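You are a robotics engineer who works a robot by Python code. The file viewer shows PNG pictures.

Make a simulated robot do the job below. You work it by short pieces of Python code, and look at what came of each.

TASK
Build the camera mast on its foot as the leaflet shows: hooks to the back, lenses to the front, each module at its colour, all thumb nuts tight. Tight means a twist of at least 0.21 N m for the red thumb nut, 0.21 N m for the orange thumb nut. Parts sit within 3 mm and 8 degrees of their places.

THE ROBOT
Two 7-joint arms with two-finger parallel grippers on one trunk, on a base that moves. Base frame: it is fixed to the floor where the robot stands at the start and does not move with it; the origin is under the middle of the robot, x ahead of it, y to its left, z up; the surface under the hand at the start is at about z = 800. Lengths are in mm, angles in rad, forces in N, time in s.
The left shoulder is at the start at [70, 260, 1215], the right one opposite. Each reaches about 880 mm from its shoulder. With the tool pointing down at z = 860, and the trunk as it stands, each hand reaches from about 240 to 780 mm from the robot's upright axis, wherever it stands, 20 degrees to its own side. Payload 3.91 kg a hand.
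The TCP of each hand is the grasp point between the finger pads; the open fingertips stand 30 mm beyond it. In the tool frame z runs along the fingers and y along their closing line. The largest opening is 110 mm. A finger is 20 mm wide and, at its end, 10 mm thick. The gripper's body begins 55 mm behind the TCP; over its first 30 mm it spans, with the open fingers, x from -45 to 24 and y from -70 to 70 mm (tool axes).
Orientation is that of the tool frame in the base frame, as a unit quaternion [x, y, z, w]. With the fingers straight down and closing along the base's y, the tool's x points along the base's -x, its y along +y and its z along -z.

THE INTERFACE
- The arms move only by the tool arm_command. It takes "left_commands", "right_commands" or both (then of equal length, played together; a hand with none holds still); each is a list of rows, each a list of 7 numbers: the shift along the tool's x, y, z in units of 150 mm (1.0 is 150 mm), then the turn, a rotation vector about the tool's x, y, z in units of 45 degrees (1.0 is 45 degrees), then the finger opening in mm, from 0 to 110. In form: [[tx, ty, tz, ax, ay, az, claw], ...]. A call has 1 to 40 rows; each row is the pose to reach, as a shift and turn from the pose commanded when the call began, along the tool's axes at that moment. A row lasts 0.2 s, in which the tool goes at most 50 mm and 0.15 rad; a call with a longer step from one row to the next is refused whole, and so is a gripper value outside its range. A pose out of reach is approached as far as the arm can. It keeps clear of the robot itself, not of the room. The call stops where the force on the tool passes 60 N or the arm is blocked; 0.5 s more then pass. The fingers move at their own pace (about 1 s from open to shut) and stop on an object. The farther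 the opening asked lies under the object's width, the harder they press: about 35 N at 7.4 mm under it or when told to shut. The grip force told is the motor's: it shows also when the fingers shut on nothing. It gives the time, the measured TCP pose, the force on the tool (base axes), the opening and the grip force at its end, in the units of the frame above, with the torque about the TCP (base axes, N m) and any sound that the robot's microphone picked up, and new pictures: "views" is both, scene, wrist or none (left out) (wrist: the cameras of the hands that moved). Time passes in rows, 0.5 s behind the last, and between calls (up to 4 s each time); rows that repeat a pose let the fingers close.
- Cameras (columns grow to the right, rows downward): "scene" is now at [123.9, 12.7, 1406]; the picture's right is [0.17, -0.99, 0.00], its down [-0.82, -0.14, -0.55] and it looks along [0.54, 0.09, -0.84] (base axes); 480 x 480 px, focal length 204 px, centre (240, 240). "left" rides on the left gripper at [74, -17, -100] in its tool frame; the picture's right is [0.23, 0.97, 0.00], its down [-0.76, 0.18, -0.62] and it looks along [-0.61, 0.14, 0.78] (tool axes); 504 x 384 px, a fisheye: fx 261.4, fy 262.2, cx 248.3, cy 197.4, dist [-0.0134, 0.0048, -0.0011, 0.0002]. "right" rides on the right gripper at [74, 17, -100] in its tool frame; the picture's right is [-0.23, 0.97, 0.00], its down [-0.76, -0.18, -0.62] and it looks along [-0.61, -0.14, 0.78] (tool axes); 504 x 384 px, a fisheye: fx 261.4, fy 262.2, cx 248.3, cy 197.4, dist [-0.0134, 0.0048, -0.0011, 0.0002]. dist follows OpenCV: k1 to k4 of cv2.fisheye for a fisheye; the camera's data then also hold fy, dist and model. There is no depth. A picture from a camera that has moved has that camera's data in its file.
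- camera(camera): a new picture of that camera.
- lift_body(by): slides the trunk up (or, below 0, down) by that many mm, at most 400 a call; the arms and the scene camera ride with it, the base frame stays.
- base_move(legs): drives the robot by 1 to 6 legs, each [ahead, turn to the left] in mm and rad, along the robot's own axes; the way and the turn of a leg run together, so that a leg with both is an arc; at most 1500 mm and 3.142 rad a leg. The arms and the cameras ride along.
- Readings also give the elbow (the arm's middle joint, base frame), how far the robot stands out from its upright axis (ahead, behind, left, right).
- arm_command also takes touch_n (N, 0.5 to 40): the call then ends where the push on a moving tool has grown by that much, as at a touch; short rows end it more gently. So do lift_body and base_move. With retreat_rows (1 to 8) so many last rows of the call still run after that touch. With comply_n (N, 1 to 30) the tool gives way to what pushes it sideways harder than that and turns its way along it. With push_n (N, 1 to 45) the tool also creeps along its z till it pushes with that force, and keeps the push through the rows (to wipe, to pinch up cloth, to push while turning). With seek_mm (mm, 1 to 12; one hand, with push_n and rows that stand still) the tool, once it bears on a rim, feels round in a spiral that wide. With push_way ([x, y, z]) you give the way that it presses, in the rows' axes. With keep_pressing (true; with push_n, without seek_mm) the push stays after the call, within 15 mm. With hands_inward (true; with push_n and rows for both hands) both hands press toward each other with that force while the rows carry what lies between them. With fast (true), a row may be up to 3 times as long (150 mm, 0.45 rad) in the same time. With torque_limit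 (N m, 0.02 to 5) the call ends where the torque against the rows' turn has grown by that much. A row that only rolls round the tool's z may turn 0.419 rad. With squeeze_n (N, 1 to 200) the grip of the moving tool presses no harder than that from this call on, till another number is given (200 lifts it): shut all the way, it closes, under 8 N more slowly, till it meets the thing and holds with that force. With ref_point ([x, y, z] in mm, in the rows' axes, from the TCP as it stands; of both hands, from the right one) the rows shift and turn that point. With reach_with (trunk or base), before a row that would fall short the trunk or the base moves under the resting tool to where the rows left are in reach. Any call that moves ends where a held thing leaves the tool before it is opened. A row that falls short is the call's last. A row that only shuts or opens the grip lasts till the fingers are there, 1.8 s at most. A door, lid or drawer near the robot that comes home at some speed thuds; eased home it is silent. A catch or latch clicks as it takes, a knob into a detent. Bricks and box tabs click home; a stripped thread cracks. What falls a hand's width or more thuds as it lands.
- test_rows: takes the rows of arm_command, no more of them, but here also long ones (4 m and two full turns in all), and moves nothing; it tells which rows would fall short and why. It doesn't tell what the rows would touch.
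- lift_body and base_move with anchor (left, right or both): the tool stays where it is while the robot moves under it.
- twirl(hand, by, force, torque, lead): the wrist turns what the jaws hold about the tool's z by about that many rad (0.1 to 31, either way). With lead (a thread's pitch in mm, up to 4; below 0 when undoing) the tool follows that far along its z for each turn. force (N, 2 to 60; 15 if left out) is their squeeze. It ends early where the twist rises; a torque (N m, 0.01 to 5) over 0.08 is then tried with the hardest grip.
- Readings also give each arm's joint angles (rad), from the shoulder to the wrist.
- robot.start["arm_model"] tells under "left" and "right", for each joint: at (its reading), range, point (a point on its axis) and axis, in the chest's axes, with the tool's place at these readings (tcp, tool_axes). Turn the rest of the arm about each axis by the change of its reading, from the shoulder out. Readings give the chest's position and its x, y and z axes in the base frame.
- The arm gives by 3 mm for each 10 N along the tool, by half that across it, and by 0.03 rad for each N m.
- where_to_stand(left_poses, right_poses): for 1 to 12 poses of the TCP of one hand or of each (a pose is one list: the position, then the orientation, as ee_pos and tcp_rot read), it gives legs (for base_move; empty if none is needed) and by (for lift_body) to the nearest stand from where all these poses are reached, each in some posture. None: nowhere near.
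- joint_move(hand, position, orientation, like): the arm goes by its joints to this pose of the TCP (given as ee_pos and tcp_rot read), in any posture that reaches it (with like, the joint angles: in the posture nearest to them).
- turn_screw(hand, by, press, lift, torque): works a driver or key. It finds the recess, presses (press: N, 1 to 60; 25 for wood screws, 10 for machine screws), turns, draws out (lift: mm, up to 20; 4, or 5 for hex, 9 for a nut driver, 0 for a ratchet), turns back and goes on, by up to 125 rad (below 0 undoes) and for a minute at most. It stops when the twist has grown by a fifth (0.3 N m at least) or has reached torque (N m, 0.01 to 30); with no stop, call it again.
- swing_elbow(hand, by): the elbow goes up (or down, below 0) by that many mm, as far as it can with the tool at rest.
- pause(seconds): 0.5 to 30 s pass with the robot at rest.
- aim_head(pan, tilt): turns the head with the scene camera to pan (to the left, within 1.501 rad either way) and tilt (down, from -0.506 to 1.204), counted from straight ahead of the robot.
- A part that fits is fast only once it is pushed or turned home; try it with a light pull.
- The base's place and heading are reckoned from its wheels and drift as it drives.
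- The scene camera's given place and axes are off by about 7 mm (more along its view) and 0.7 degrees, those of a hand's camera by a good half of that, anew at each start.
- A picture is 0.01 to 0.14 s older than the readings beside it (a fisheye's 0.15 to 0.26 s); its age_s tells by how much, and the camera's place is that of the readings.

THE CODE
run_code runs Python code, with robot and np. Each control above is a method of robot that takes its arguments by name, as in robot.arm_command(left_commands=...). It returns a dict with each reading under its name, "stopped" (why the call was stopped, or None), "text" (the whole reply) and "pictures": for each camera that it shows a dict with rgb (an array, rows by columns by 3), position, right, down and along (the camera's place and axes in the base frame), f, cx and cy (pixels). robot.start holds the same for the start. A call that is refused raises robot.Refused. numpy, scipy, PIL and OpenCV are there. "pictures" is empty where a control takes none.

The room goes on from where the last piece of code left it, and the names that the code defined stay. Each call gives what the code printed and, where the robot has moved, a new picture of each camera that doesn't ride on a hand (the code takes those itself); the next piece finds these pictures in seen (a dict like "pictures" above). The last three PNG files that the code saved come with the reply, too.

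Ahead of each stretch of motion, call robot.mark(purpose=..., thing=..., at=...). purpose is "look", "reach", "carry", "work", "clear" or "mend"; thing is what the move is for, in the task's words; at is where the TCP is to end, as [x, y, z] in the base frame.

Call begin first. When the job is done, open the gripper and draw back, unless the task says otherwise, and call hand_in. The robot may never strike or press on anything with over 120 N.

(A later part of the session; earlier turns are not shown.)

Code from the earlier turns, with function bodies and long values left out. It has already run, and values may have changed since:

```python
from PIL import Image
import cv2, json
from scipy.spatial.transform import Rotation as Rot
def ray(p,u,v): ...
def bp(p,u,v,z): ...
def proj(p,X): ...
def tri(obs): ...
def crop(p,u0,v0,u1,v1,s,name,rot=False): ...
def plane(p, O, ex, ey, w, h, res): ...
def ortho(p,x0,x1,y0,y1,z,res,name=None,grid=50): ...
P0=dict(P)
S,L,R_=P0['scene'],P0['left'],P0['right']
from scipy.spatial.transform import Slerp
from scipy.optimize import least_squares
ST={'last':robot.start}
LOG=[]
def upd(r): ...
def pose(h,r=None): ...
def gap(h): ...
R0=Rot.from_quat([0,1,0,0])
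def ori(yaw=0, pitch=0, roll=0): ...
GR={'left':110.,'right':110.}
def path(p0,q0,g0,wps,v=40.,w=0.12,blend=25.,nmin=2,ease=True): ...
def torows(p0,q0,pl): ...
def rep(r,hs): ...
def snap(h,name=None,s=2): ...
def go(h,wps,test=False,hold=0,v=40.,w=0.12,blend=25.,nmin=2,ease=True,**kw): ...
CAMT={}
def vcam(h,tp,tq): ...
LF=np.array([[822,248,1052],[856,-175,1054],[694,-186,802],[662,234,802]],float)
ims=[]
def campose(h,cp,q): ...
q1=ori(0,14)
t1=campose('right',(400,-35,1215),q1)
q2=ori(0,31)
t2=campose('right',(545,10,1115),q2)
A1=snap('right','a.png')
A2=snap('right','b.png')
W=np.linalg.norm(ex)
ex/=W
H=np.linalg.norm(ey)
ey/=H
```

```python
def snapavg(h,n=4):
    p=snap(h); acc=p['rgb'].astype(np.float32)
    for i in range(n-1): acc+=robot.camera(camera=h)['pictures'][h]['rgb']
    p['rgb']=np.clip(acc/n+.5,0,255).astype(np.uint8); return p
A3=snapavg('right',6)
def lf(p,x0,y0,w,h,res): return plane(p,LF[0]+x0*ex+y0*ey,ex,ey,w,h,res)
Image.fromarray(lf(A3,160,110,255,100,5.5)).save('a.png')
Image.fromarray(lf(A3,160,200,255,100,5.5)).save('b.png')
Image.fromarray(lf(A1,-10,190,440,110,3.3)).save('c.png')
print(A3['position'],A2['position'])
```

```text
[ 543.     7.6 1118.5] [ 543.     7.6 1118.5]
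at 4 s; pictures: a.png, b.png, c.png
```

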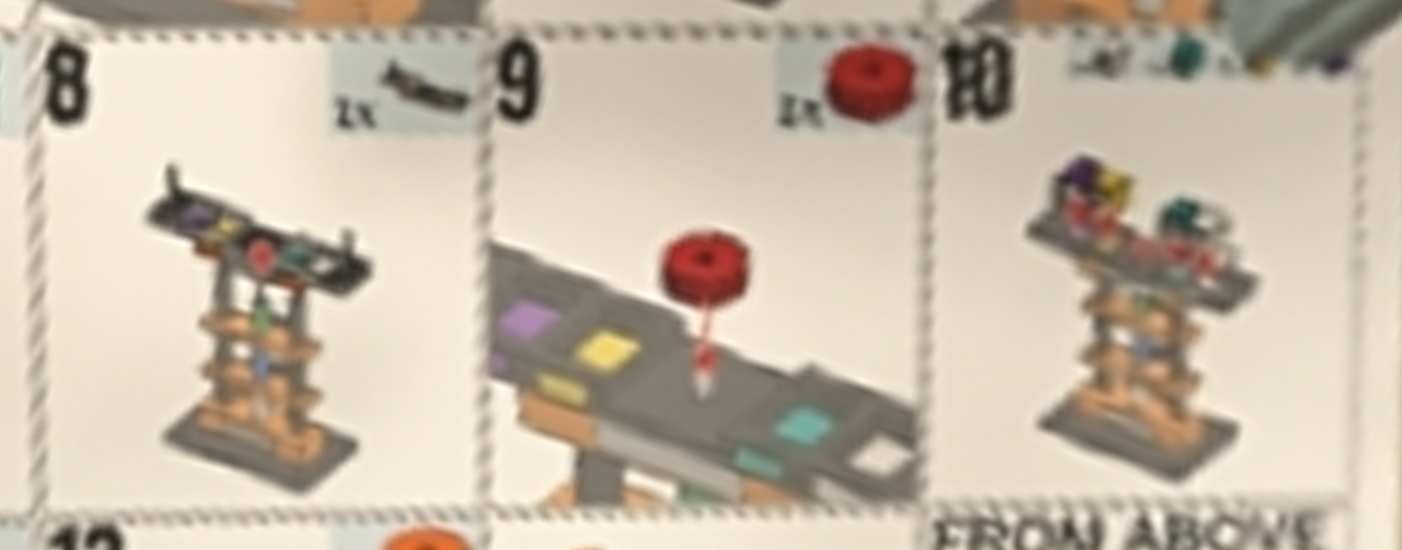

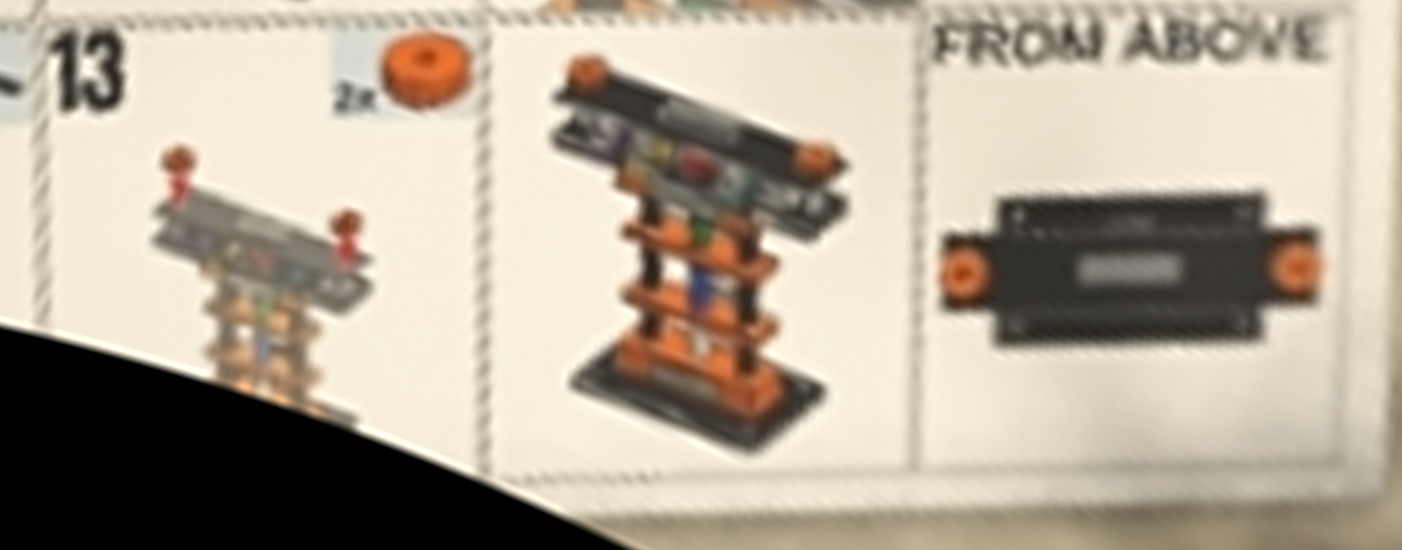

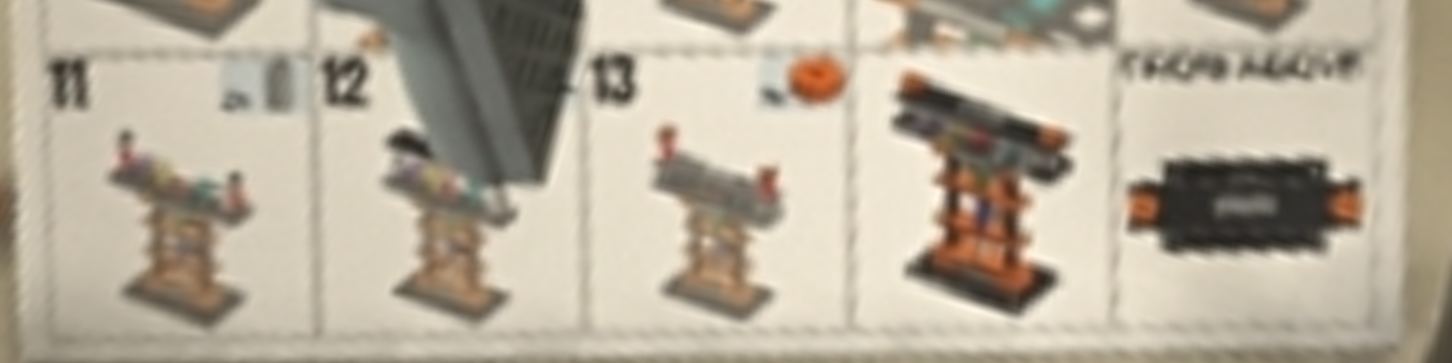

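```python
for p in [P0['right'],A1,A2]:
    print(np.round(p['tq'].inv().apply(p['position']-p['tp']),2).tolist(),np.round(p['tq'].inv().apply(np.array([p['right'],p['down'],p['along']])),4).tolist())
print(t1,A1['tp'],t2,A2['tp'],np.round((q1.inv()*A1['tq']).as_rotvec(),4).tolist(),np.round((q2.inv()*A2['tq']).as_rotvec(),4).tolist())
print(ST['last']['text'])
AM=robot.start['arm_model']
def fk(h,q,chest=None):
    m=AM[h]; Rr=np.eye(3); t=np.zeros(3); pts=[]
    for i in range(7):
        a=np.array(m['axis'][i]); a=a/np.linalg.norm(a); c=np.array(m['point'][i])
        pts.append(Rr@c+t)
        Ri=Rot.from_rotvec(a*(q[i]-m['at'][i])).as_matrix()
        t=t+Rr@(c-Ri@c); Rr=Rr@Ri
    ch=np.array(ST['last']['chest position']) if chest is None else np.array(chest,float)
    return Rr@np.array(m['tcp'])+t+ch,Rot.from_matrix(Rr@np.array(m['tool_axes']).T),np.array(pts)+ch
for h in ['left','right']:
    p,q,pts=fk(h,ST['last'][h+'_joint angles']); print(p,pose(h)[0],(q.inv()*pose(h)[1]).magnitude()); print(pts)
    p,q,pts=fk(h,np.zeros(7)); print('zero',p,np.round(q.as_matrix().T,2).tolist()); print(pts)
S2=snapavg('scene',6)
crop(S2,215,100,365,300,6,'a.png')
```

```text
[74.83, 16.15, -99.1] [[-0.2273, 0.9739, -0.0008], [-0.7613, -0.1782, -0.6236], [-0.6074, -0.1412, 0.7818]]
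[74.16, 14.43, -100.35] [[-0.2268, 0.974, -0.0009], [-0.7608, -0.1777, -0.6243], [-0.6081, -0.141, 0.7812]]
[73.7, 16.3, -100.67] [[-0.2271, 0.9739, -0.0012], [-0.7627, -0.1786, -0.6217], [-0.6057, -0.1402, 0.7833]]
[ 496.6  -51.2 1136.9] [ 497.6  -49.4 1137.4] [ 660.2   -6.2 1068.6] [ 658.2   -8.7 1070.6] [0.0002, 0.0038, 0.002] [0.0, -0.0037, 0.0]
t: 3.9
left_ee_pos: [541.9, 329.7, 1280.2]
left_tcp_rot: [0.0, 1.0, 0.0, 0.0]
left_contact_force: [-0.3, 1.4, 0.9]
left_torque: [0.01, -0.06, 0.0]
left_finger_gap: 110.0
left_finger_force: 0.0
left_joint angles: [2.555, 0.347, -2.487, 1.318, -1.461, 0.972, 2.15]
left_elbow: [292.1, 370.5, 1502.1]
right_ee_pos: [658.2, -8.7, 1070.6]
right_tcp_rot: [0.0, 0.963, 0.0, 0.269]
right_contact_force: [-0.4, 1.4, -0.1]
right_torque: [0.0, -0.02, 0.01]
right_finger_gap: 110.2
right_finger_force: 0.1
right_joint angles: [2.211, -0.211, -2.466, 1.44, -0.667, 0.199, -3.012]
right_elbow: [380.2, -163.0, 1411.7]
right joints allow a turn about the tool's z of: [6.283, 0.0]
trunk travel left (down, up): [-725.0, 215.0]
robot x, y, heading: [0.2, 0.3, 0.003]
stands out: [682.0, 284.0, 453.0, 327.0]
chest position: [0.5, -0.1, 1215.3]
chest axes: [[1.0, 0.0, -0.0005], [0.0, 1.0, -0.0001], [0.0005, 0.0001, 1.0]]
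head pan, tilt: [0.169, 0.99]
[ 540.2  329.8 1280.8] [ 541.9  329.7 1280.2] 0.0020784332958956185
[[  70.3  187.6 1215.4]
 [  70.3  260.  1215.4]
 [ 129.4  298.6 1304.3]
 [ 291.3  370.8 1503.6]
 [ 505.4  276.6 1514.7]
 [ 540.4  330.1 1470.8]
 [ 540.3  330.1 1415.8]]
zero [ 70.3 259.9 337.4] [[-1.0, 0.0, 0.0], [0.0, 1.0, 0.0], [-0.0, 0.0, -1.0]]
[[  70.3  187.6 1215.4]
 [  70.3  260.  1215.4]
 [  70.3  260.  1101.9]
 [ 101.2  260.1  837. ]
 [  70.2  260.   604.9]
 [  70.3  260.   527.4]
 [  70.3  260.   472.4]]
[ 658.1   -9.1 1071.3] [ 658.2   -8.7 1070.6] 0.0026892441970256635
[[  70.3 -188.  1215.4]
 [  70.3 -260.3 1215.4]
 [ 159.3 -236.5 1281.7]
 [ 378.2 -162.2 1414.7]
 [ 507.7  -11.1 1291.2]
 [ 559.9   -9.1 1234. ]
 [ 588.4   -9.1 1186.9]]
zero [  70.5 -260.2  337.4] [[-1.0, -0.0, -0.0], [-0.0, 1.0, -0.0], [0.0, -0.0, -1.0]]
[[  70.3 -188.  1215.4]
 [  70.3 -260.3 1215.4]
 [  70.3 -260.3 1101.9]
 [ 101.3 -260.2  837. ]
 [  70.4 -260.2  604.9]
 [  70.4 -260.2  527.4]
 [  70.4 -260.2  472.4]]
at 4 s; pictures: a.png
```

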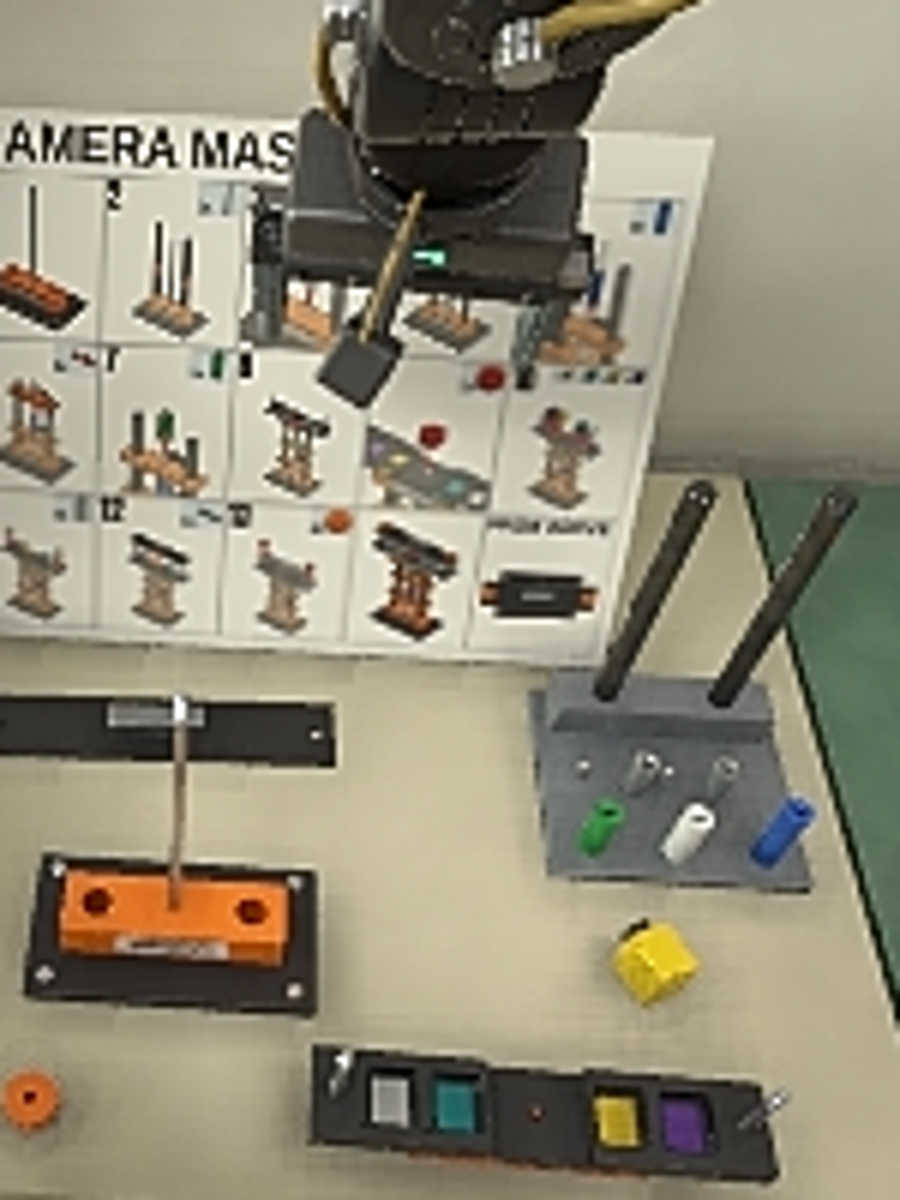

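```python
MT={'left':np.array([74.,-17,-100]),'right':np.array([74.,17,-100])}
def nomaxes(h):
    s=1 if h=='right' else -1
    a=np.array([-0.6074,-0.1410*s,0.7818]); a/=np.linalg.norm(a)
    r=np.array([-0.2272*s,0.9739,-0.001]); r-=a*(a@r); r/=np.linalg.norm(r)
    return np.array([r,np.cross(a,r),a])
MA={h:nomaxes(h) for h in MT}
def toolof(p):
    h=p['hand']; A=np.array([p['right'],p['down'],p['along']]); q=Rot.from_matrix(A.T@MA[h])
    return np.array(p['position'])-q.apply(MT[h]),q
CAL={k:np.zeros(6) for k in ['left','right','scene']}   # camera-frame shift, rotvec
PD={}   # per-picture corrections
def cal(p,c=None,d=None):
    c=CAL[p['hand']] if c is None else c
    d=PD.get(p['id'],np.zeros(6)) if d is None else d
    A=np.array([p['right'],p['down'],p['along']]); A=Rot.from_matrix(A.T).as_matrix()
    e=c+d
    B=A@Rot.from_rotvec(e[3:]).as_matrix()
    o=dict(p); o['position']=np.array(p['position'])+A@e[:3]; o['right'],o['down'],o['along']=B.T
    return o
def gray(im): return im.astype(np.float32).mean(-1)
def patch(p,X,e1,e2,half,res):
    return plane(p,np.array(X)-half*(np.array(e1)+np.array(e2)),e1,e2,2*half,2*half,res)
def handmask():
    m=np.ones((384,504),np.uint8)
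    return m
def match(pr,p,X,e1,e2,half=14,srch=10,res=2,blur=1.5):
    a=cv2.GaussianBlur(patch(cal(pr),X,e1,e2,half,res).astype(np.float32),(0,0),blur); b=cv2.GaussianBlur(patch(cal(p),X,e1,e2,half+srch,res).astype(np.float32),(0,0),blur)
    if a.std()<8 or (b.sum(-1)<3).mean()>0.02 or (a.sum(-1)<3).mean()>0.02: return None,0
    m=cv2.matchTemplate(b,a,cv2.TM_CCOEFF_NORMED); _,sc,_,(i,j)=cv2.minMaxLoc(m)
    if not(0<i<m.shape[1]-1 and 0<j<m.shape[0]-1): return None,0
    di=.5*(m[j,i-1]-m[j,i+1])/(m[j,i-1]-2*m[j,i]+m[j,i+1]); dj=.5*(m[j-1,i]-m[j+1,i])/(m[j-1,i]-2*m[j,i]+m[j+1,i])
    Y=np.array(X)+((i+di)/res-srch)*np.array(e1)+((j+dj)/res-srch)*np.array(e2)
    return proj(cal(p),Y),sc
for n,o in dict(t1=[(S2,331,181.5),(A2,56.5,133.5),(A1,183,190.5)],t2=[(S2,354.2,182.5),(A2,23,157)],b1=[(S2,315.3,214.5),(A2,95,34),(A1,193,124)],b2=[(S2,334.5,216),(A2,61,61),(A1,161,137)],rod=[(S2,244.5,216.5),(A1,361,13.5)]).items(): print(n,tri(o))
for p in [P0['right'],A1,A2]:
    t,q=toolof(p); print(np.round(t,2).tolist(),p['tp'],np.round((q.inv()*p['tq']).as_rotvec(),4).tolist())
```

```text
t1 (array([ 663.5, -179.9,  975.7]), [array([-0.3, -0.2]), array([ 0.2, -0.6]), array([-0.9,  0.2])])
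t2 (array([ 669.4, -250.5,  976.6]), [array([ 0. , -0.1]), array([-0.1, -0.2])])
b1 (array([ 660.7, -178.2,  819.6]), [array([-0.6,  0.3]), array([-0.4,  0.1]), array([-0.6,  0.8])])
b2 (array([ 671.2, -251.8,  815.4]), [array([-0.1, -0.1]), array([ 0.2, -0.4]), array([-0.5,  0.2])])
rod (array([ 459.1,   59.3, 1001.4]), [array([-0.3, -0.4]), array([-1.3, -0.9])])
[297.26, -108.67, 1255.6] [ 298.1 -107.8 1256.5] [-0.0002, -0.0, -0.0]
[497.43, -51.97, 1137.79] [ 497.6  -49.4 1137.4] [-0.0003, 0.0009, 0.0004]
[658.01, -9.3, 1071.05] [ 658.2   -8.7 1070.6] [0.0008, -0.0023, 0.0002]
at 4 s; pictures: none, as the robot has not moved
```

```python
CMD={}
def tpose(h):
    p=robot.camera(camera=h)['pictures'][h]; p['hand']=h; return toolof(p)
_pose=pose
def go(h,wps,test=False,hold=0,v=40.,w=0.12,blend=25.,nmin=2,ease=True,**kw):
    p0,q0=tpose(h)
    pl=path(p0,q0,GR[h],wps,v,w,blend,nmin,ease); pl+=[pl[-1]]*hold
    rows=torows(p0,q0,pl)
    if test:
        r=robot.test_rows(**{h+'_commands':rows}); print(len(rows),r['text']); return r
    r=upd(robot.arm_command(**{h+'_commands':rows},**kw)); GR[h]=pl[-1][2]; rep(r,[h])
    p1,q1=tpose(h); print('  cam-tcp',np.round(p1,2).tolist(),'err',np.round(p1-pl[-1][0],2).tolist(),np.round((q1*pl[-1][1].inv()).as_rotvec(),4).tolist(),'J',r[h+'_joint angles'])
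    return r
w1=((640,-130,1090),ori(-88,0),80); w2=((662,-179,1030),ori(-175.5,0),44)
go('right',[w1,w2],test=True)
robot.mark(purpose='reach',thing='tube',at=[662,-179,975])
go('right',[w1],w=0.135)
B1=snapavg('right'); 
go('right',[w2],w=0.135)
B2=snapavg('right')
crop(B1,0,0,504,260,3,'a.png'); crop(B2,0,0,504,260,3,'b.png')
```

```text
29 every row is in reach
right t 7.1 pos [ 639.5 -130.1 1086.5] z [0.003, 0.003, -1.0] y [0.999, 0.034, 0.003] F [0.6, 0.1, 1.0] T [0.01, 0.03, -0.02] gap 80.2 gf 0.1
  | right joints allow a turn about the tool's z of: [5.236, -1.047]
  cam-tcp [637.83, -129.59, 1086.74] err [-2.17, 0.41, -3.26] [-0.0005, 0.0004, -0.0002] J [2.059, 0.024, -2.265, 1.082, -1.194, 0.742, -2.15]
right t 10.2 pos [ 665.8 -178.  1030.9] z [-0.002, 0.004, -1.0] y [0.082, -0.997, -0.004] F [-0.1, -0.5, 0.2] T [0.0, 0.03, 0.01] gap 44.0 gf 0.0
  | right joints allow a turn about the tool's z of: [3.84, -2.443]
  cam-tcp [665.7, -177.97, 1031.86] err [3.7, 1.03, 1.86] [0.0048, -0.0012, 0.0012] J [1.894, 0.091, -2.18, 0.916, -1.297, 0.606, -0.841]
at 10 s; pictures: scene, a.png, b.png
```

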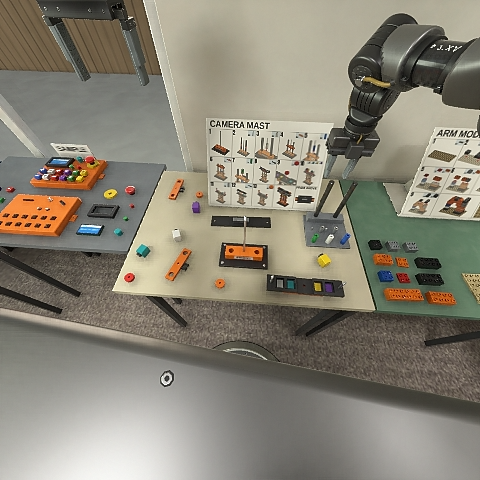

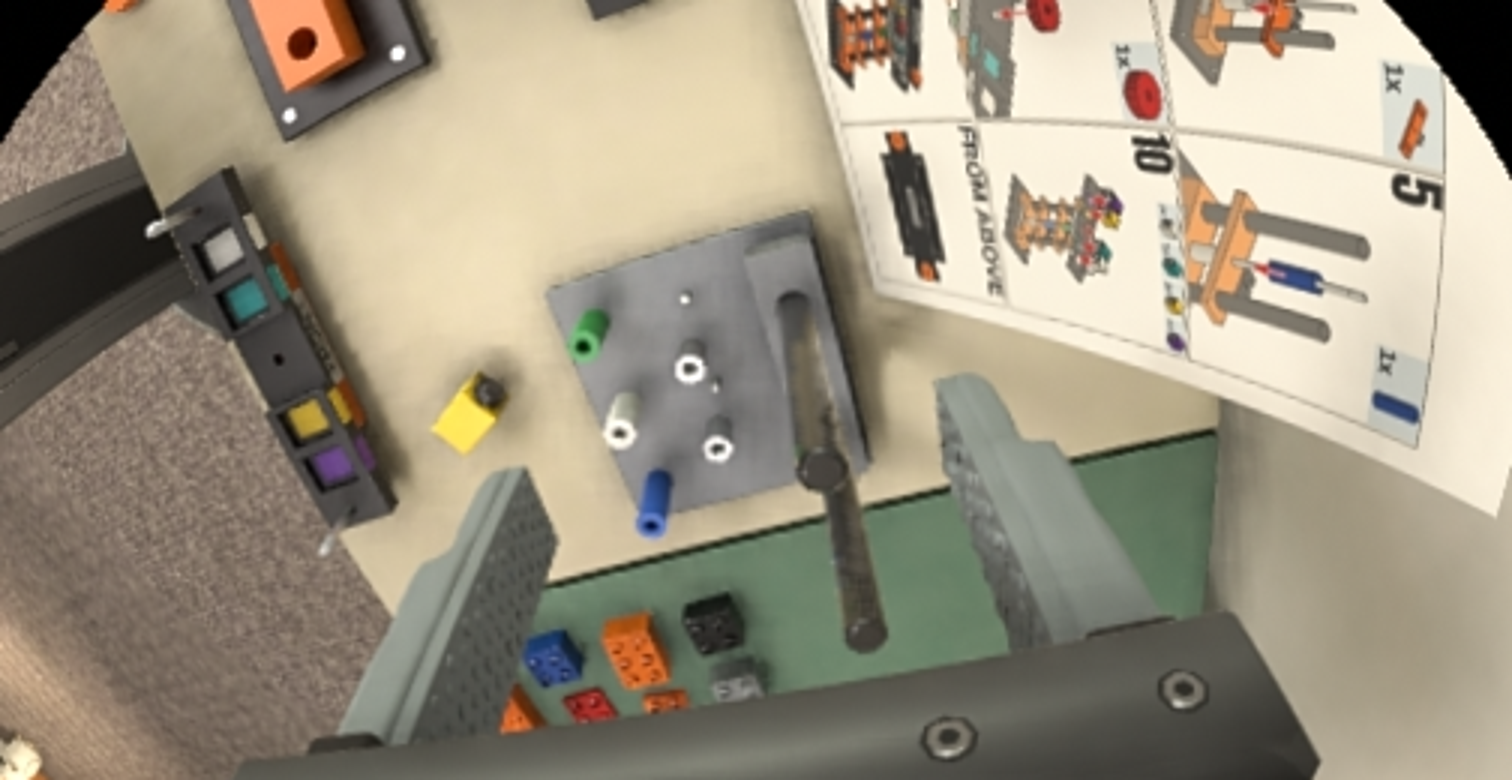

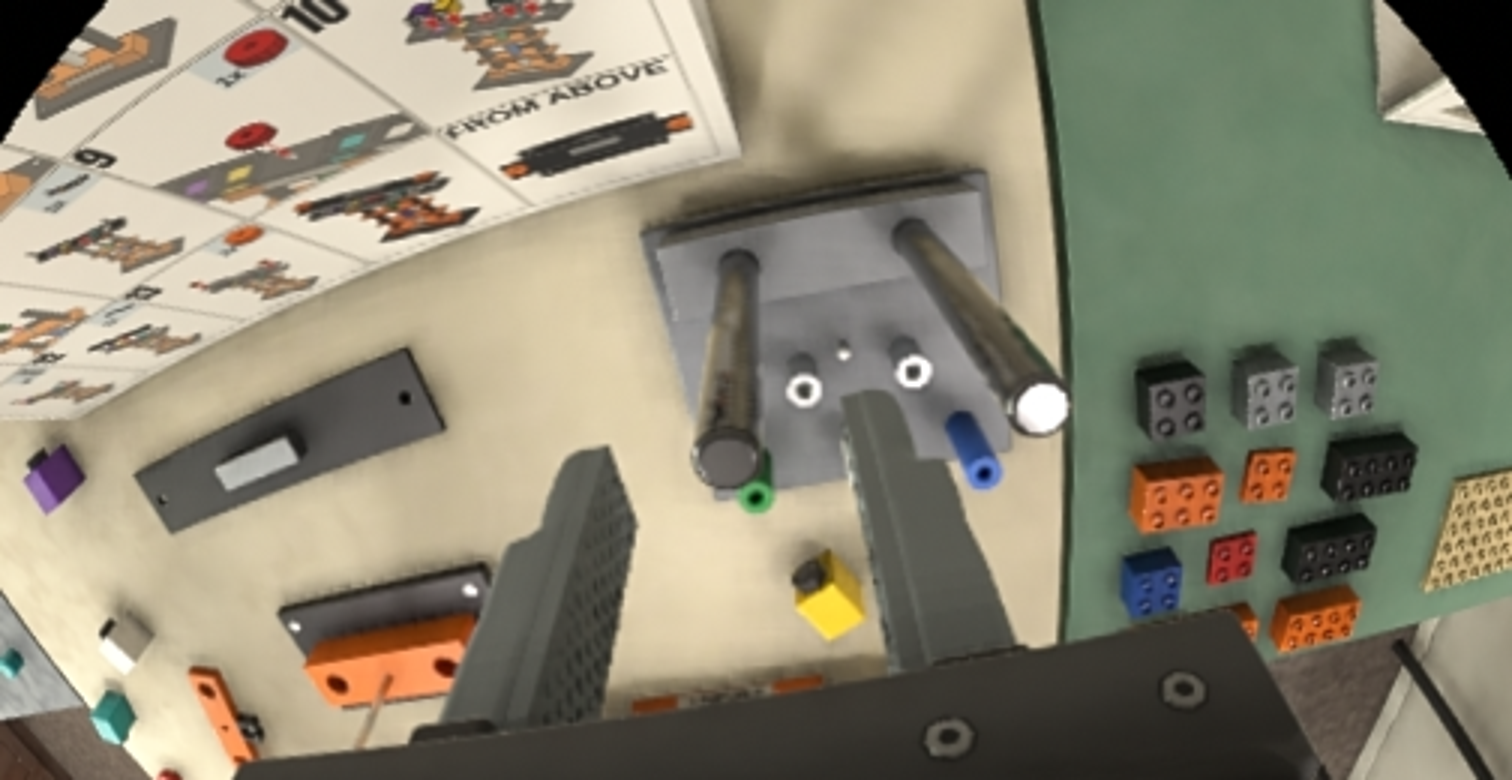

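```python
# commanded pose chain
Cp,Cq=toolof(P0['right'])
for (pa,qa),(pb,qb),pic in [((P0['right']['tp'],P0['right']['tq']),(t1,q1),A1),((A1['tp'],A1['tq']),(t2,q2),A2),(toolof(A2),w1[:2],B1),(toolof(B1),w2[:2],B2)]:
    Cp=Cp+Cq.apply(qa.inv().apply(np.array(pb)-pa)); Cq=Cq*qa.inv()*qb
    m=toolof(pic); print(np.round(Cp,2).tolist(),'meas-cmd',np.round(m[0]-Cp,2).tolist(),np.round((m[1]*Cq.inv()).as_rotvec(),4).tolist(),'read-cmd',pic['tp']-Cp)
CMD['right']=(Cp,Cq); CMD['left']=toolof(P0['left'])
print(fk('right',ST['last']['right_joint angles'])[0],ST['last']['chest position'],ST['last']['chest axes'],ST['last']['robot x, y, heading'])
EX,EY=np.array([0,-1.,0]),np.array([-1.,0,0])
def sheet(items,name,half=20,res=5,cols=8,mark=True):
    # items: (pic, X, label)
    tiles=[]
    for p,X,lab in items:
        t=patch(cal(p),X,EX,EY,half,res).copy(); c=int(half*res)
        if mark:
            for k in range(-int(half/5),int(half/5)+1):
                cv2.line(t,(c+int(5*k*res),0),(c+int(5*k*res),8 if k else 16),(255,0,255),1); cv2.line(t,(0,c+int(5*k*res)),(8 if k else 16,c+int(5*k*res)),(255,0,255),1)
            cv2.drawMarker(t,(c,c),(255,0,255),cv2.MARKER_CROSS,7,1)
        cv2.putText(t,lab,(12,2*c-6),0,0.45,(0,255,255),1); tiles.append(t)
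    while len(tiles)%cols: tiles.append(np.zeros_like(tiles[0]))
    Image.fromarray(np.vstack([np.hstack(tiles[i:i+cols]) for i in range(0,len(tiles),cols)])).save(name)
R0p=P0['right']
OB={
'white':[(R0p,229,170.5),(A1,152,84.5),(B1,206,143.5),(S2,330.5,236)],
'green':[(R0p,247.5,164.5),(A1,175,82),(B1,194,114.5),(B2,251.5,165),(S2,315.5,234.5)],
'blue':[(A1,123,109),(B1,216.5,174.5),(B2,327.5,157),(S2,347.5,234.5)],
'sp1':[(A1,172,105.5),(A2,59,15),(B1,229,122),(B2,267.5,129.5),(S2,322.5,227)],
'sp2':[(A1,149.5,114.5),(A2,36.5,35.5),(B1,238.5,149),(B2,304,123.5),(S2,335.5,227.5)],
'scrBR':[(R0p,312,132),(A1,268.5,15.5),(B1,132,17),(B2,156.5,196),(S2,263.5,246.5)],
'scrFR':[(R0p,305.3,105),(B1,96,38),(S2,263.5,264.5)],
'scrBL':[(R0p,365.5,118),(B2,97.5,208.5),(S2,224.5,244.5)],
'covR':[(R0p,315.5,170.5),(A1,279.5,77),(B2,134.5,132.5),(S2,267,222)],
'covL':[(A1,383.5,51),(B2,53.5,166),(S2,214,220.5)],
'holeR':[(R0p,321.7,119.3),(B1,100.3,14),(B2,148,222),(S2,256.5,251.5)],
'holeL':[(R0p,357,110.5),(B2,112,227.5),(S2,230.5,250)],
'tube1':[(A1,183,190.5),(A2,56.5,134.5),(B1,274,156),(B2,241.5,152),(S2,331,181.5)],
'tube2':[(A2,23,157),(B1,288,211),(B2,346.5,135.5),(S2,354.2,182.5)],
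'barhole':[(R0p,244.7,94.7),(B1,92.5,119.3),(S2,304,285)],
}
PT={}
for k,o in OB.items():
    X,e=tri(o); PT[k]=X; print(k,X,[x.tolist() for x in e])
```

```text
[495.75, -52.04, 1136.04] meas-cmd [1.68, 0.07, 1.75] [0.0, 0.0029, -0.0016] read-cmd [1.9 2.6 1.4]
[658.51, -8.5, 1067.84] meas-cmd [-0.49, -0.8, 3.22] [0.001, 0.0023, -0.0014] read-cmd [-0.3 -0.2  2.8]
[640.61, -129.2, 1086.86] meas-cmd [-2.78, -0.39, -0.12] [0.0005, 0.0028, -0.0015] read-cmd [-1.1 -0.9 -0.4]
[665.01, -178.6, 1030.21] meas-cmd [0.69, 0.63, 1.65] [0.0053, 0.0016, -0.0003] read-cmd [0.8 0.6 0.7]
[ 666.  -178.1 1032.7] [0.5, 0.6, 1216.0] [[1.0, 0.0, -0.0005], [0.0, 1.0, -0.0002], [0.0005, 0.0002, 1.0]] [0.2, 0.3, 0.003]
white [ 553.1 -216.8  829.1] [[-0.0, 4.1], [-3.6, 1.3], [-1.0, -1.2], [-2.4, 2.5]]
green [ 553.  -168.8  829.6] [[0.7, 6.4], [-0.7, -5.1], [2.2, -0.4], [3.2, 2.3], [-1.7, 1.9]]
blue [ 564.7 -267.6  850.1] [[-0.0, -1.9], [2.9, 1.1], [2.4, 2.5], [-1.6, -0.3]]
sp1 [ 602.3 -194.9  828.5] [[-0.7, -0.7], [-1.2, -2.5], [4.1, 0.9], [2.3, 2.3], [-1.7, -0.7]]
sp2 [ 606.1 -241.   829.2] [[-0.3, -0.3], [-1.4, -2.3], [3.6, 0.7], [1.7, 1.9], [-1.3, -0.4]]
scrBR [499.6  -1.  803. ] [[0.7, 0.9], [0.9, -0.4], [4.2, -0.1], [3.5, 3.2], [-1.2, 0.1]]
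scrFR [427.5  -9.4 808.5] [[0.5, 0.8], [0.3, 2.1], [-0.9, 0.3]]
scrBL [490.2 137.  796.4] [[0.1, 1.8], [3.6, 0.3], [-1.8, -0.4]]
covR [618.8  -2.7 791.7] [[0.1, 1.4], [0.5, -0.4], [3.6, 0.4], [-1.1, -0.1]]
covL [596.4 199.8 788.3] [[-0.1, 1.7], [2.8, 0.5], [-1.1, -0.6]]
holeR [462.7  21.9 825.2] [[1.2, 1.4], [3.8, -0.6], [4.6, 3.1], [-1.8, 0.0]]
holeL [458.3 107.8 818.8] [[0.5, 2.0], [3.8, 0.3], [-1.7, -0.2]]
tube1 [ 656.9 -174.5  981.2] [[0.2, -0.4], [-2.5, -2.0], [4.8, 0.0], [4.2, 3.7], [-1.3, -0.4]]
tube2 [ 662.3 -243.9  980.9] [[-2.8, -1.1], [3.7, 0.4], [1.5, 1.8], [-1.2, 0.1]]
barhole [ 373.5 -133.7  821.1] [[0.2, 0.8], [0.5, 2.4], [-1.5, 0.4]]
at 10 s; pictures: none, as the robot has not moved
```

```python
from scipy.sparse import lil_matrix
from scipy.ndimage import map_coordinates
def ba(keys=None,sig_p=0.6,sig_r=0.0015,verbose=True,extra=None,fixed=()):
    keys=[k for k in (keys or OB) if len(OB[k])>=2]
    pics={}
    for k in keys:
        for o in OB[k]: pics[o[0]['id']]=o[0]
    ids=sorted(pics); hs=['right','left','scene']
    for k in keys:
        if k not in PT: PT[k]=tri([(cal(o[0]),o[1],o[2]) for o in OB[k]])[0]
    x0=np.concatenate([CAL[h] for h in hs]+[PD.get(i,np.zeros(6)) for i in ids]+[PT[k] for k in keys])
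    n0=18+6*len(ids)
    by={i:[(j,o[1],o[2],o[3] if len(o)>3 else 0.35) for j,k in enumerate(keys) for o in OB[k] if o[0]['id']==i] for i in ids}
    by={i:np.array(v) for i,v in by.items()}
    def res(x):
        X=x[n0:].reshape(-1,3); out=[]
        for n,i in enumerate(ids):
            p=pics[i]; hi=hs.index(p['hand']); c=cal(p,x[6*hi:6*hi+6],x[18+6*n:24+6*n]); b=by[i]
            e=(proj(c,X[b[:,0].astype(int)])-b[:,1:3])/b[:,3:4]
            m=np.linalg.norm(e,axis=1,keepdims=True); e=e*np.sqrt(np.log1p((m/2)**2)*4)/np.maximum(m,1e-9)
            out.append(e.ravel())
        for hi,h in enumerate(hs):
            s=(6,0.012) if h=='scene' else (3.,0.007)
            out.append(x[6*hi:6*hi+3]/s[0]); out.append(x[6*hi+3:6*hi+6]/s[1])
        d=x[18:n0].reshape(-1,6); out.append((d[:,:3]/sig_p).ravel()); out.append((d[:,3:]/sig_r).ravel())
        if extra: out.append(extra(dict(zip(keys,X)),{h:x[6*i:6*i+6] for i,h in enumerate(hs)}))
        return np.concatenate(out)
    sc=np.ones_like(x0); 
    for i in range(n0//6): sc[6*i+3:6*i+6]=0.003
    r=least_squares(res,x0,x_scale=sc,max_nfev=30); x=r.x
    cov=np.linalg.inv(r.jac.T@r.jac); sd=np.sqrt(np.diag(cov))
    for hi,h in enumerate(hs):
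        CAL[h]=x[6*hi:6*hi+6].copy(); print(h,np.round(CAL[h][:3],2).tolist(),np.round(CAL[h][3:],4).tolist(),'sd',np.round(sd[6*hi:6*hi+3],2).tolist(),np.round(sd[6*hi+3:6*hi+6],4).tolist())
    for n,i in enumerate(ids):
        PD[i]=x[18+6*n:24+6*n].copy()
        b=by[i]; e=proj(cal(pics[i]),x[n0:].reshape(-1,3)[b[:,0].astype(int)])-b[:,1:3]
        print(' pic',i,pics[i]['hand'],len(b),'med',round(float(np.median(np.linalg.norm(e,axis=1))),2),np.round(PD[i][:3],2).tolist(),np.round(PD[i][3:],4).tolist())
    for j,k in enumerate(keys):
        PT[k]=x[n0+3*j:n0+3*j+3].copy()
        if verbose and not k.startswith('_'): print(k,PT[k],'sd',sd[n0+3*j:n0+3*j+3],[(o[0]['id'],round(float(np.linalg.norm(proj(cal(o[0]),PT[k])-o[1:3])),1)) for o in OB[k]])
ba()
pics=[R0p,A1,A2,B1,B2,S2]
ks=list(OB)
sheet([(p,PT[k],f'{k} {p["id"]}') for k in ks[:8] for p in pics],'a.png',half=15,res=5,cols=6)
sheet([(p,PT[k],f'{k} {p["id"]}') for k in ks[8:] for p in pics],'b.png',half=15,res=5,cols=6)
```

```text
right [2.65, 3.68, -5.46] [-0.005, 0.0007, 0.0031] sd [0.73, 1.85, 1.3] [0.0021, 0.002, 0.0027]
left [-0.0, 0.0, 0.0] [-0.0, -0.0, 0.0] sd [3.0, 3.0, 3.0] [0.007, 0.007, 0.007]
scene [-3.86, 0.47, -7.85] [0.0081, -0.0038, 0.0025] sd [3.66, 4.22, 2.69] [0.0059, 0.005, 0.004]
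 pic 1 right 9 med 0.3 [-0.06, 0.32, -0.0] [-0.0011, -0.0004, 0.0006]
 pic 3 right 9 med 0.48 [-0.48, -0.11, -0.39] [0.0005, -0.0022, 0.0014]
 pic 4 right 4 med 0.28 [-0.48, 0.66, -0.85] [0.0002, -0.0019, -0.0012]
 pic 6 scene 15 med 0.31 [-0.04, 0.0, -0.08] [0.0001, -0.0001, 0.0]
 pic 7 right 11 med 0.19 [1.56, -0.83, -0.12] [0.001, 0.0031, 0.0018]
 pic 8 right 12 med 0.47 [-0.43, 0.11, 1.13] [-0.0009, 0.0015, -0.0024]
white [ 561.2 -218.1  840. ] sd [0.8 1.  3.6] [(1, 6.5), (3, 8.3), (7, 0.1), (6, 0.1)]
green [ 558.1 -167.8  842.1] sd [0.7 0.6 3.4] [(1, 7.9), (3, 0.9), (7, 0.4), (8, 0.3), (6, 0.2)]
blue [ 566.4 -267.1  856.4] sd [0.8 0.9 3.3] [(3, 0.5), (7, 0.5), (8, 0.1), (6, 0.5)]
sp1 [ 603.  -194.5  833.9] sd [0.7 0.7 3.5] [(3, 1.1), (4, 0.3), (7, 0.5), (8, 0.4), (6, 0.4)]
sp2 [ 606.8 -240.7  834.9] sd [0.7 0.9 3.5] [(3, 0.5), (4, 0.3), (7, 0.1), (8, 1.0), (6, 0.2)]
scrBR [500.7   0.2 809.9] sd [0.8 1.1 3.5] [(1, 0.4), (3, 0.3), (7, 0.3), (8, 1.8), (6, 0.4)]
scrFR [432.2  -6.5 809.3] sd [0.9 1.2 3.5] [(1, 0.0), (7, 0.1), (6, 0.2)]
scrBL [490.4 139.6 805.1] sd [1.2 1.8 3.6] [(1, 0.2), (8, 0.5), (6, 0.6)]
covR [618.9  -1.1 800.5] sd [0.9 1.  3.6] [(1, 0.3), (3, 0.3), (8, 0.0), (6, 0.2)]
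covL [595.7 203.4 794.4] sd [1.5 2.2 3.8] [(3, 0.5), (8, 0.3), (6, 0.4)]
holeR [463.9  22.5 831.6] sd [0.9 1.2 3.3] [(1, 0.1), (7, 0.1), (8, 2.6), (6, 0.1)]
holeL [458.1 109.8 827.2] sd [1.2 1.7 3.5] [(1, 0.3), (8, 1.0), (6, 0.3)]
tube1 [ 658.1 -174.7  986.8] sd [0.7 0.5 2.7] [(3, 0.1), (4, 0.1), (7, 0.4), (8, 0.2), (6, 0.1)]
tube2 [ 663.4 -244.4  986.5] sd [0.8 0.9 2.8] [(4, 0.4), (7, 0.2), (8, 2.3), (6, 0.5)]
barhole [ 377.4 -131.7  821.7] sd [1.1 1.  3.4] [(1, 0.1), (7, 0.2), (6, 0.6)]
at 10 s; pictures: a.png, b.png
```

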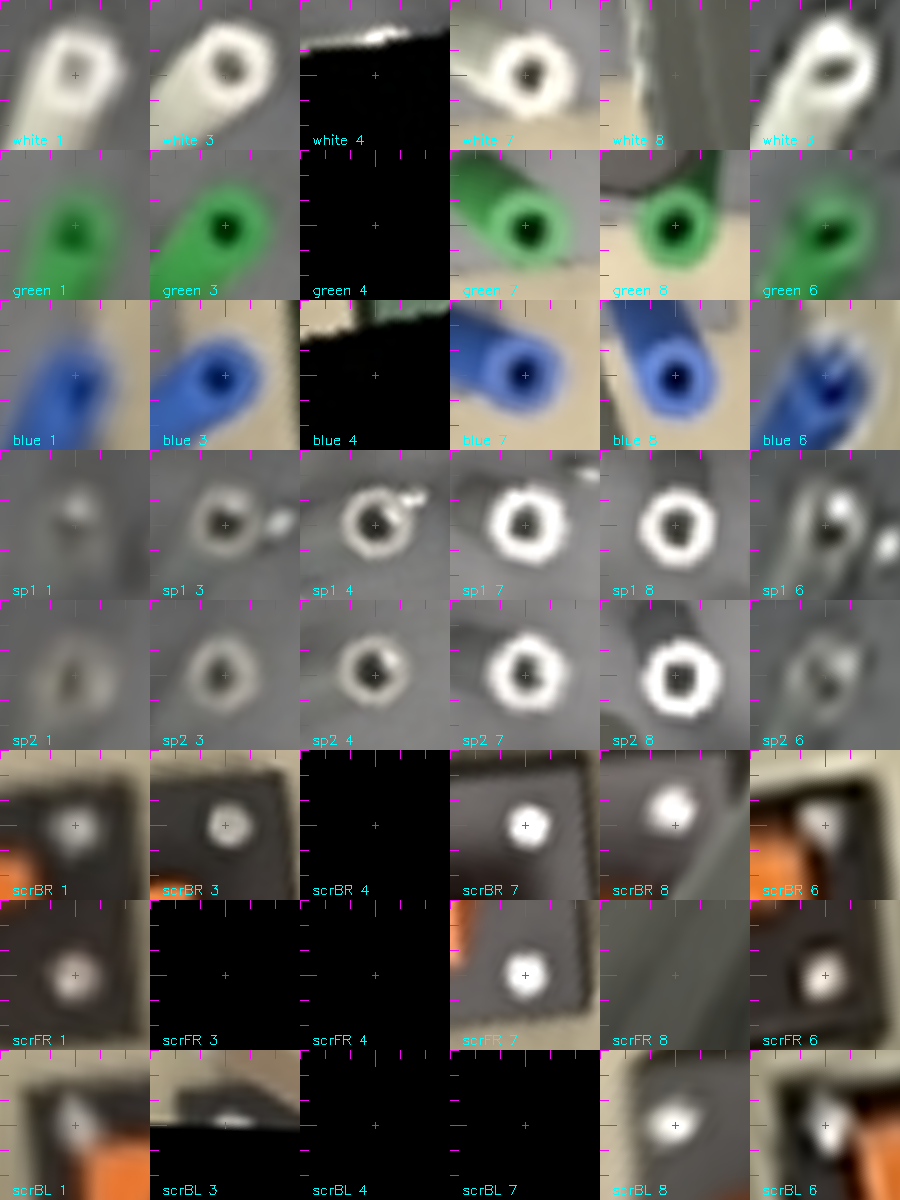

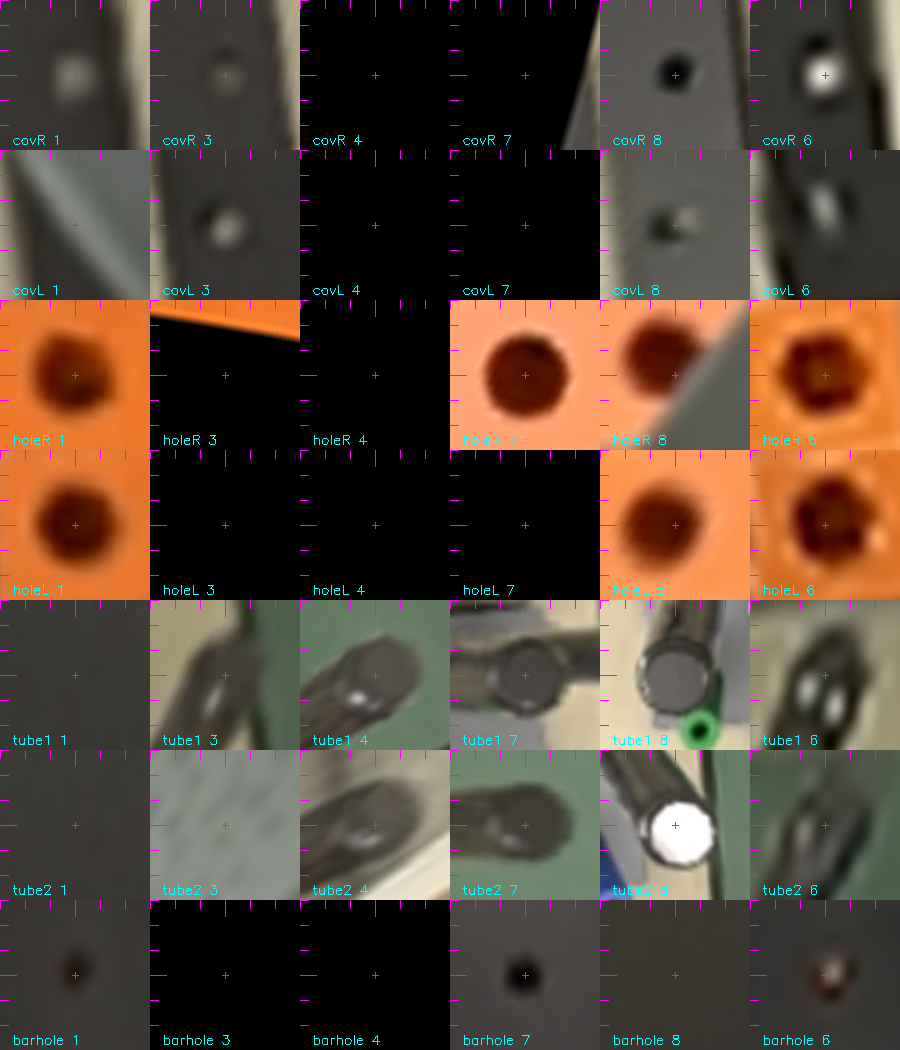

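```python
def zoom(p,u,v,half,s,pts=(),lab=''):
    a=(np.arange(2*half*s)+.5)/s-half
    U,V=np.meshgrid(a+u,a+v)
    t=cv2.remap(p['rgb'],U.astype(np.float32),V.astype(np.float32),cv2.INTER_CUBIC).copy()
    st=5 if half<=25 else 10
    for k in range(int(np.ceil((u-half)/st))*st,int(u+half)+1,st):
        c=int((k-u+half)*s); cv2.line(t,(c,0),(c,7),(255,0,255),1)
        if k%(2*st)==0: cv2.putText(t,str(k),(c-12,19),0,0.38,(255,0,255),1)
    for k in range(int(np.ceil((v-half)/st))*st,int(v+half)+1,st):
        c=int((k-v+half)*s); cv2.line(t,(0,c),(7,c),(255,0,255),1)
        if k%(2*st)==0: cv2.putText(t,str(k),(9,c+4),0,0.38,(255,0,255),1)
    for q in pts:
        cv2.circle(t,(int((q[0]-u+half)*s),int((q[1]-v+half)*s)),1,(0,255,255),-1)
    cv2.putText(t,lab,(40,t.shape[0]-6),0,0.45,(0,255,255),1)
    return t
def tile(ts,cols,name):
    ts=list(ts)
    while len(ts)%cols: ts.append(np.zeros_like(ts[0]))
    Image.fromarray(np.vstack([np.hstack(ts[i:i+cols]) for i in range(0,len(ts),cols)])).save(name)
def tproj(p,Xt):
    t,q=toolof(p); return proj(cal(p,d=np.zeros(6)),t+q.apply(Xt))
ts=[]
for s in (-1,1):
    for p in (A1,B1,B2):
        g=p['gap']/2; pts=tproj(p,[[x,s*y,30] for x in (-10,10) for y in (g,g+10)]); c=pts.mean(0)
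        ts.append(zoom(p,round(c[0]),round(c[1])+8,30,7,pts,str(p['gap'])))
tile(ts,3,'a.png')
```

```text
at 10 s; pictures: a.png
```

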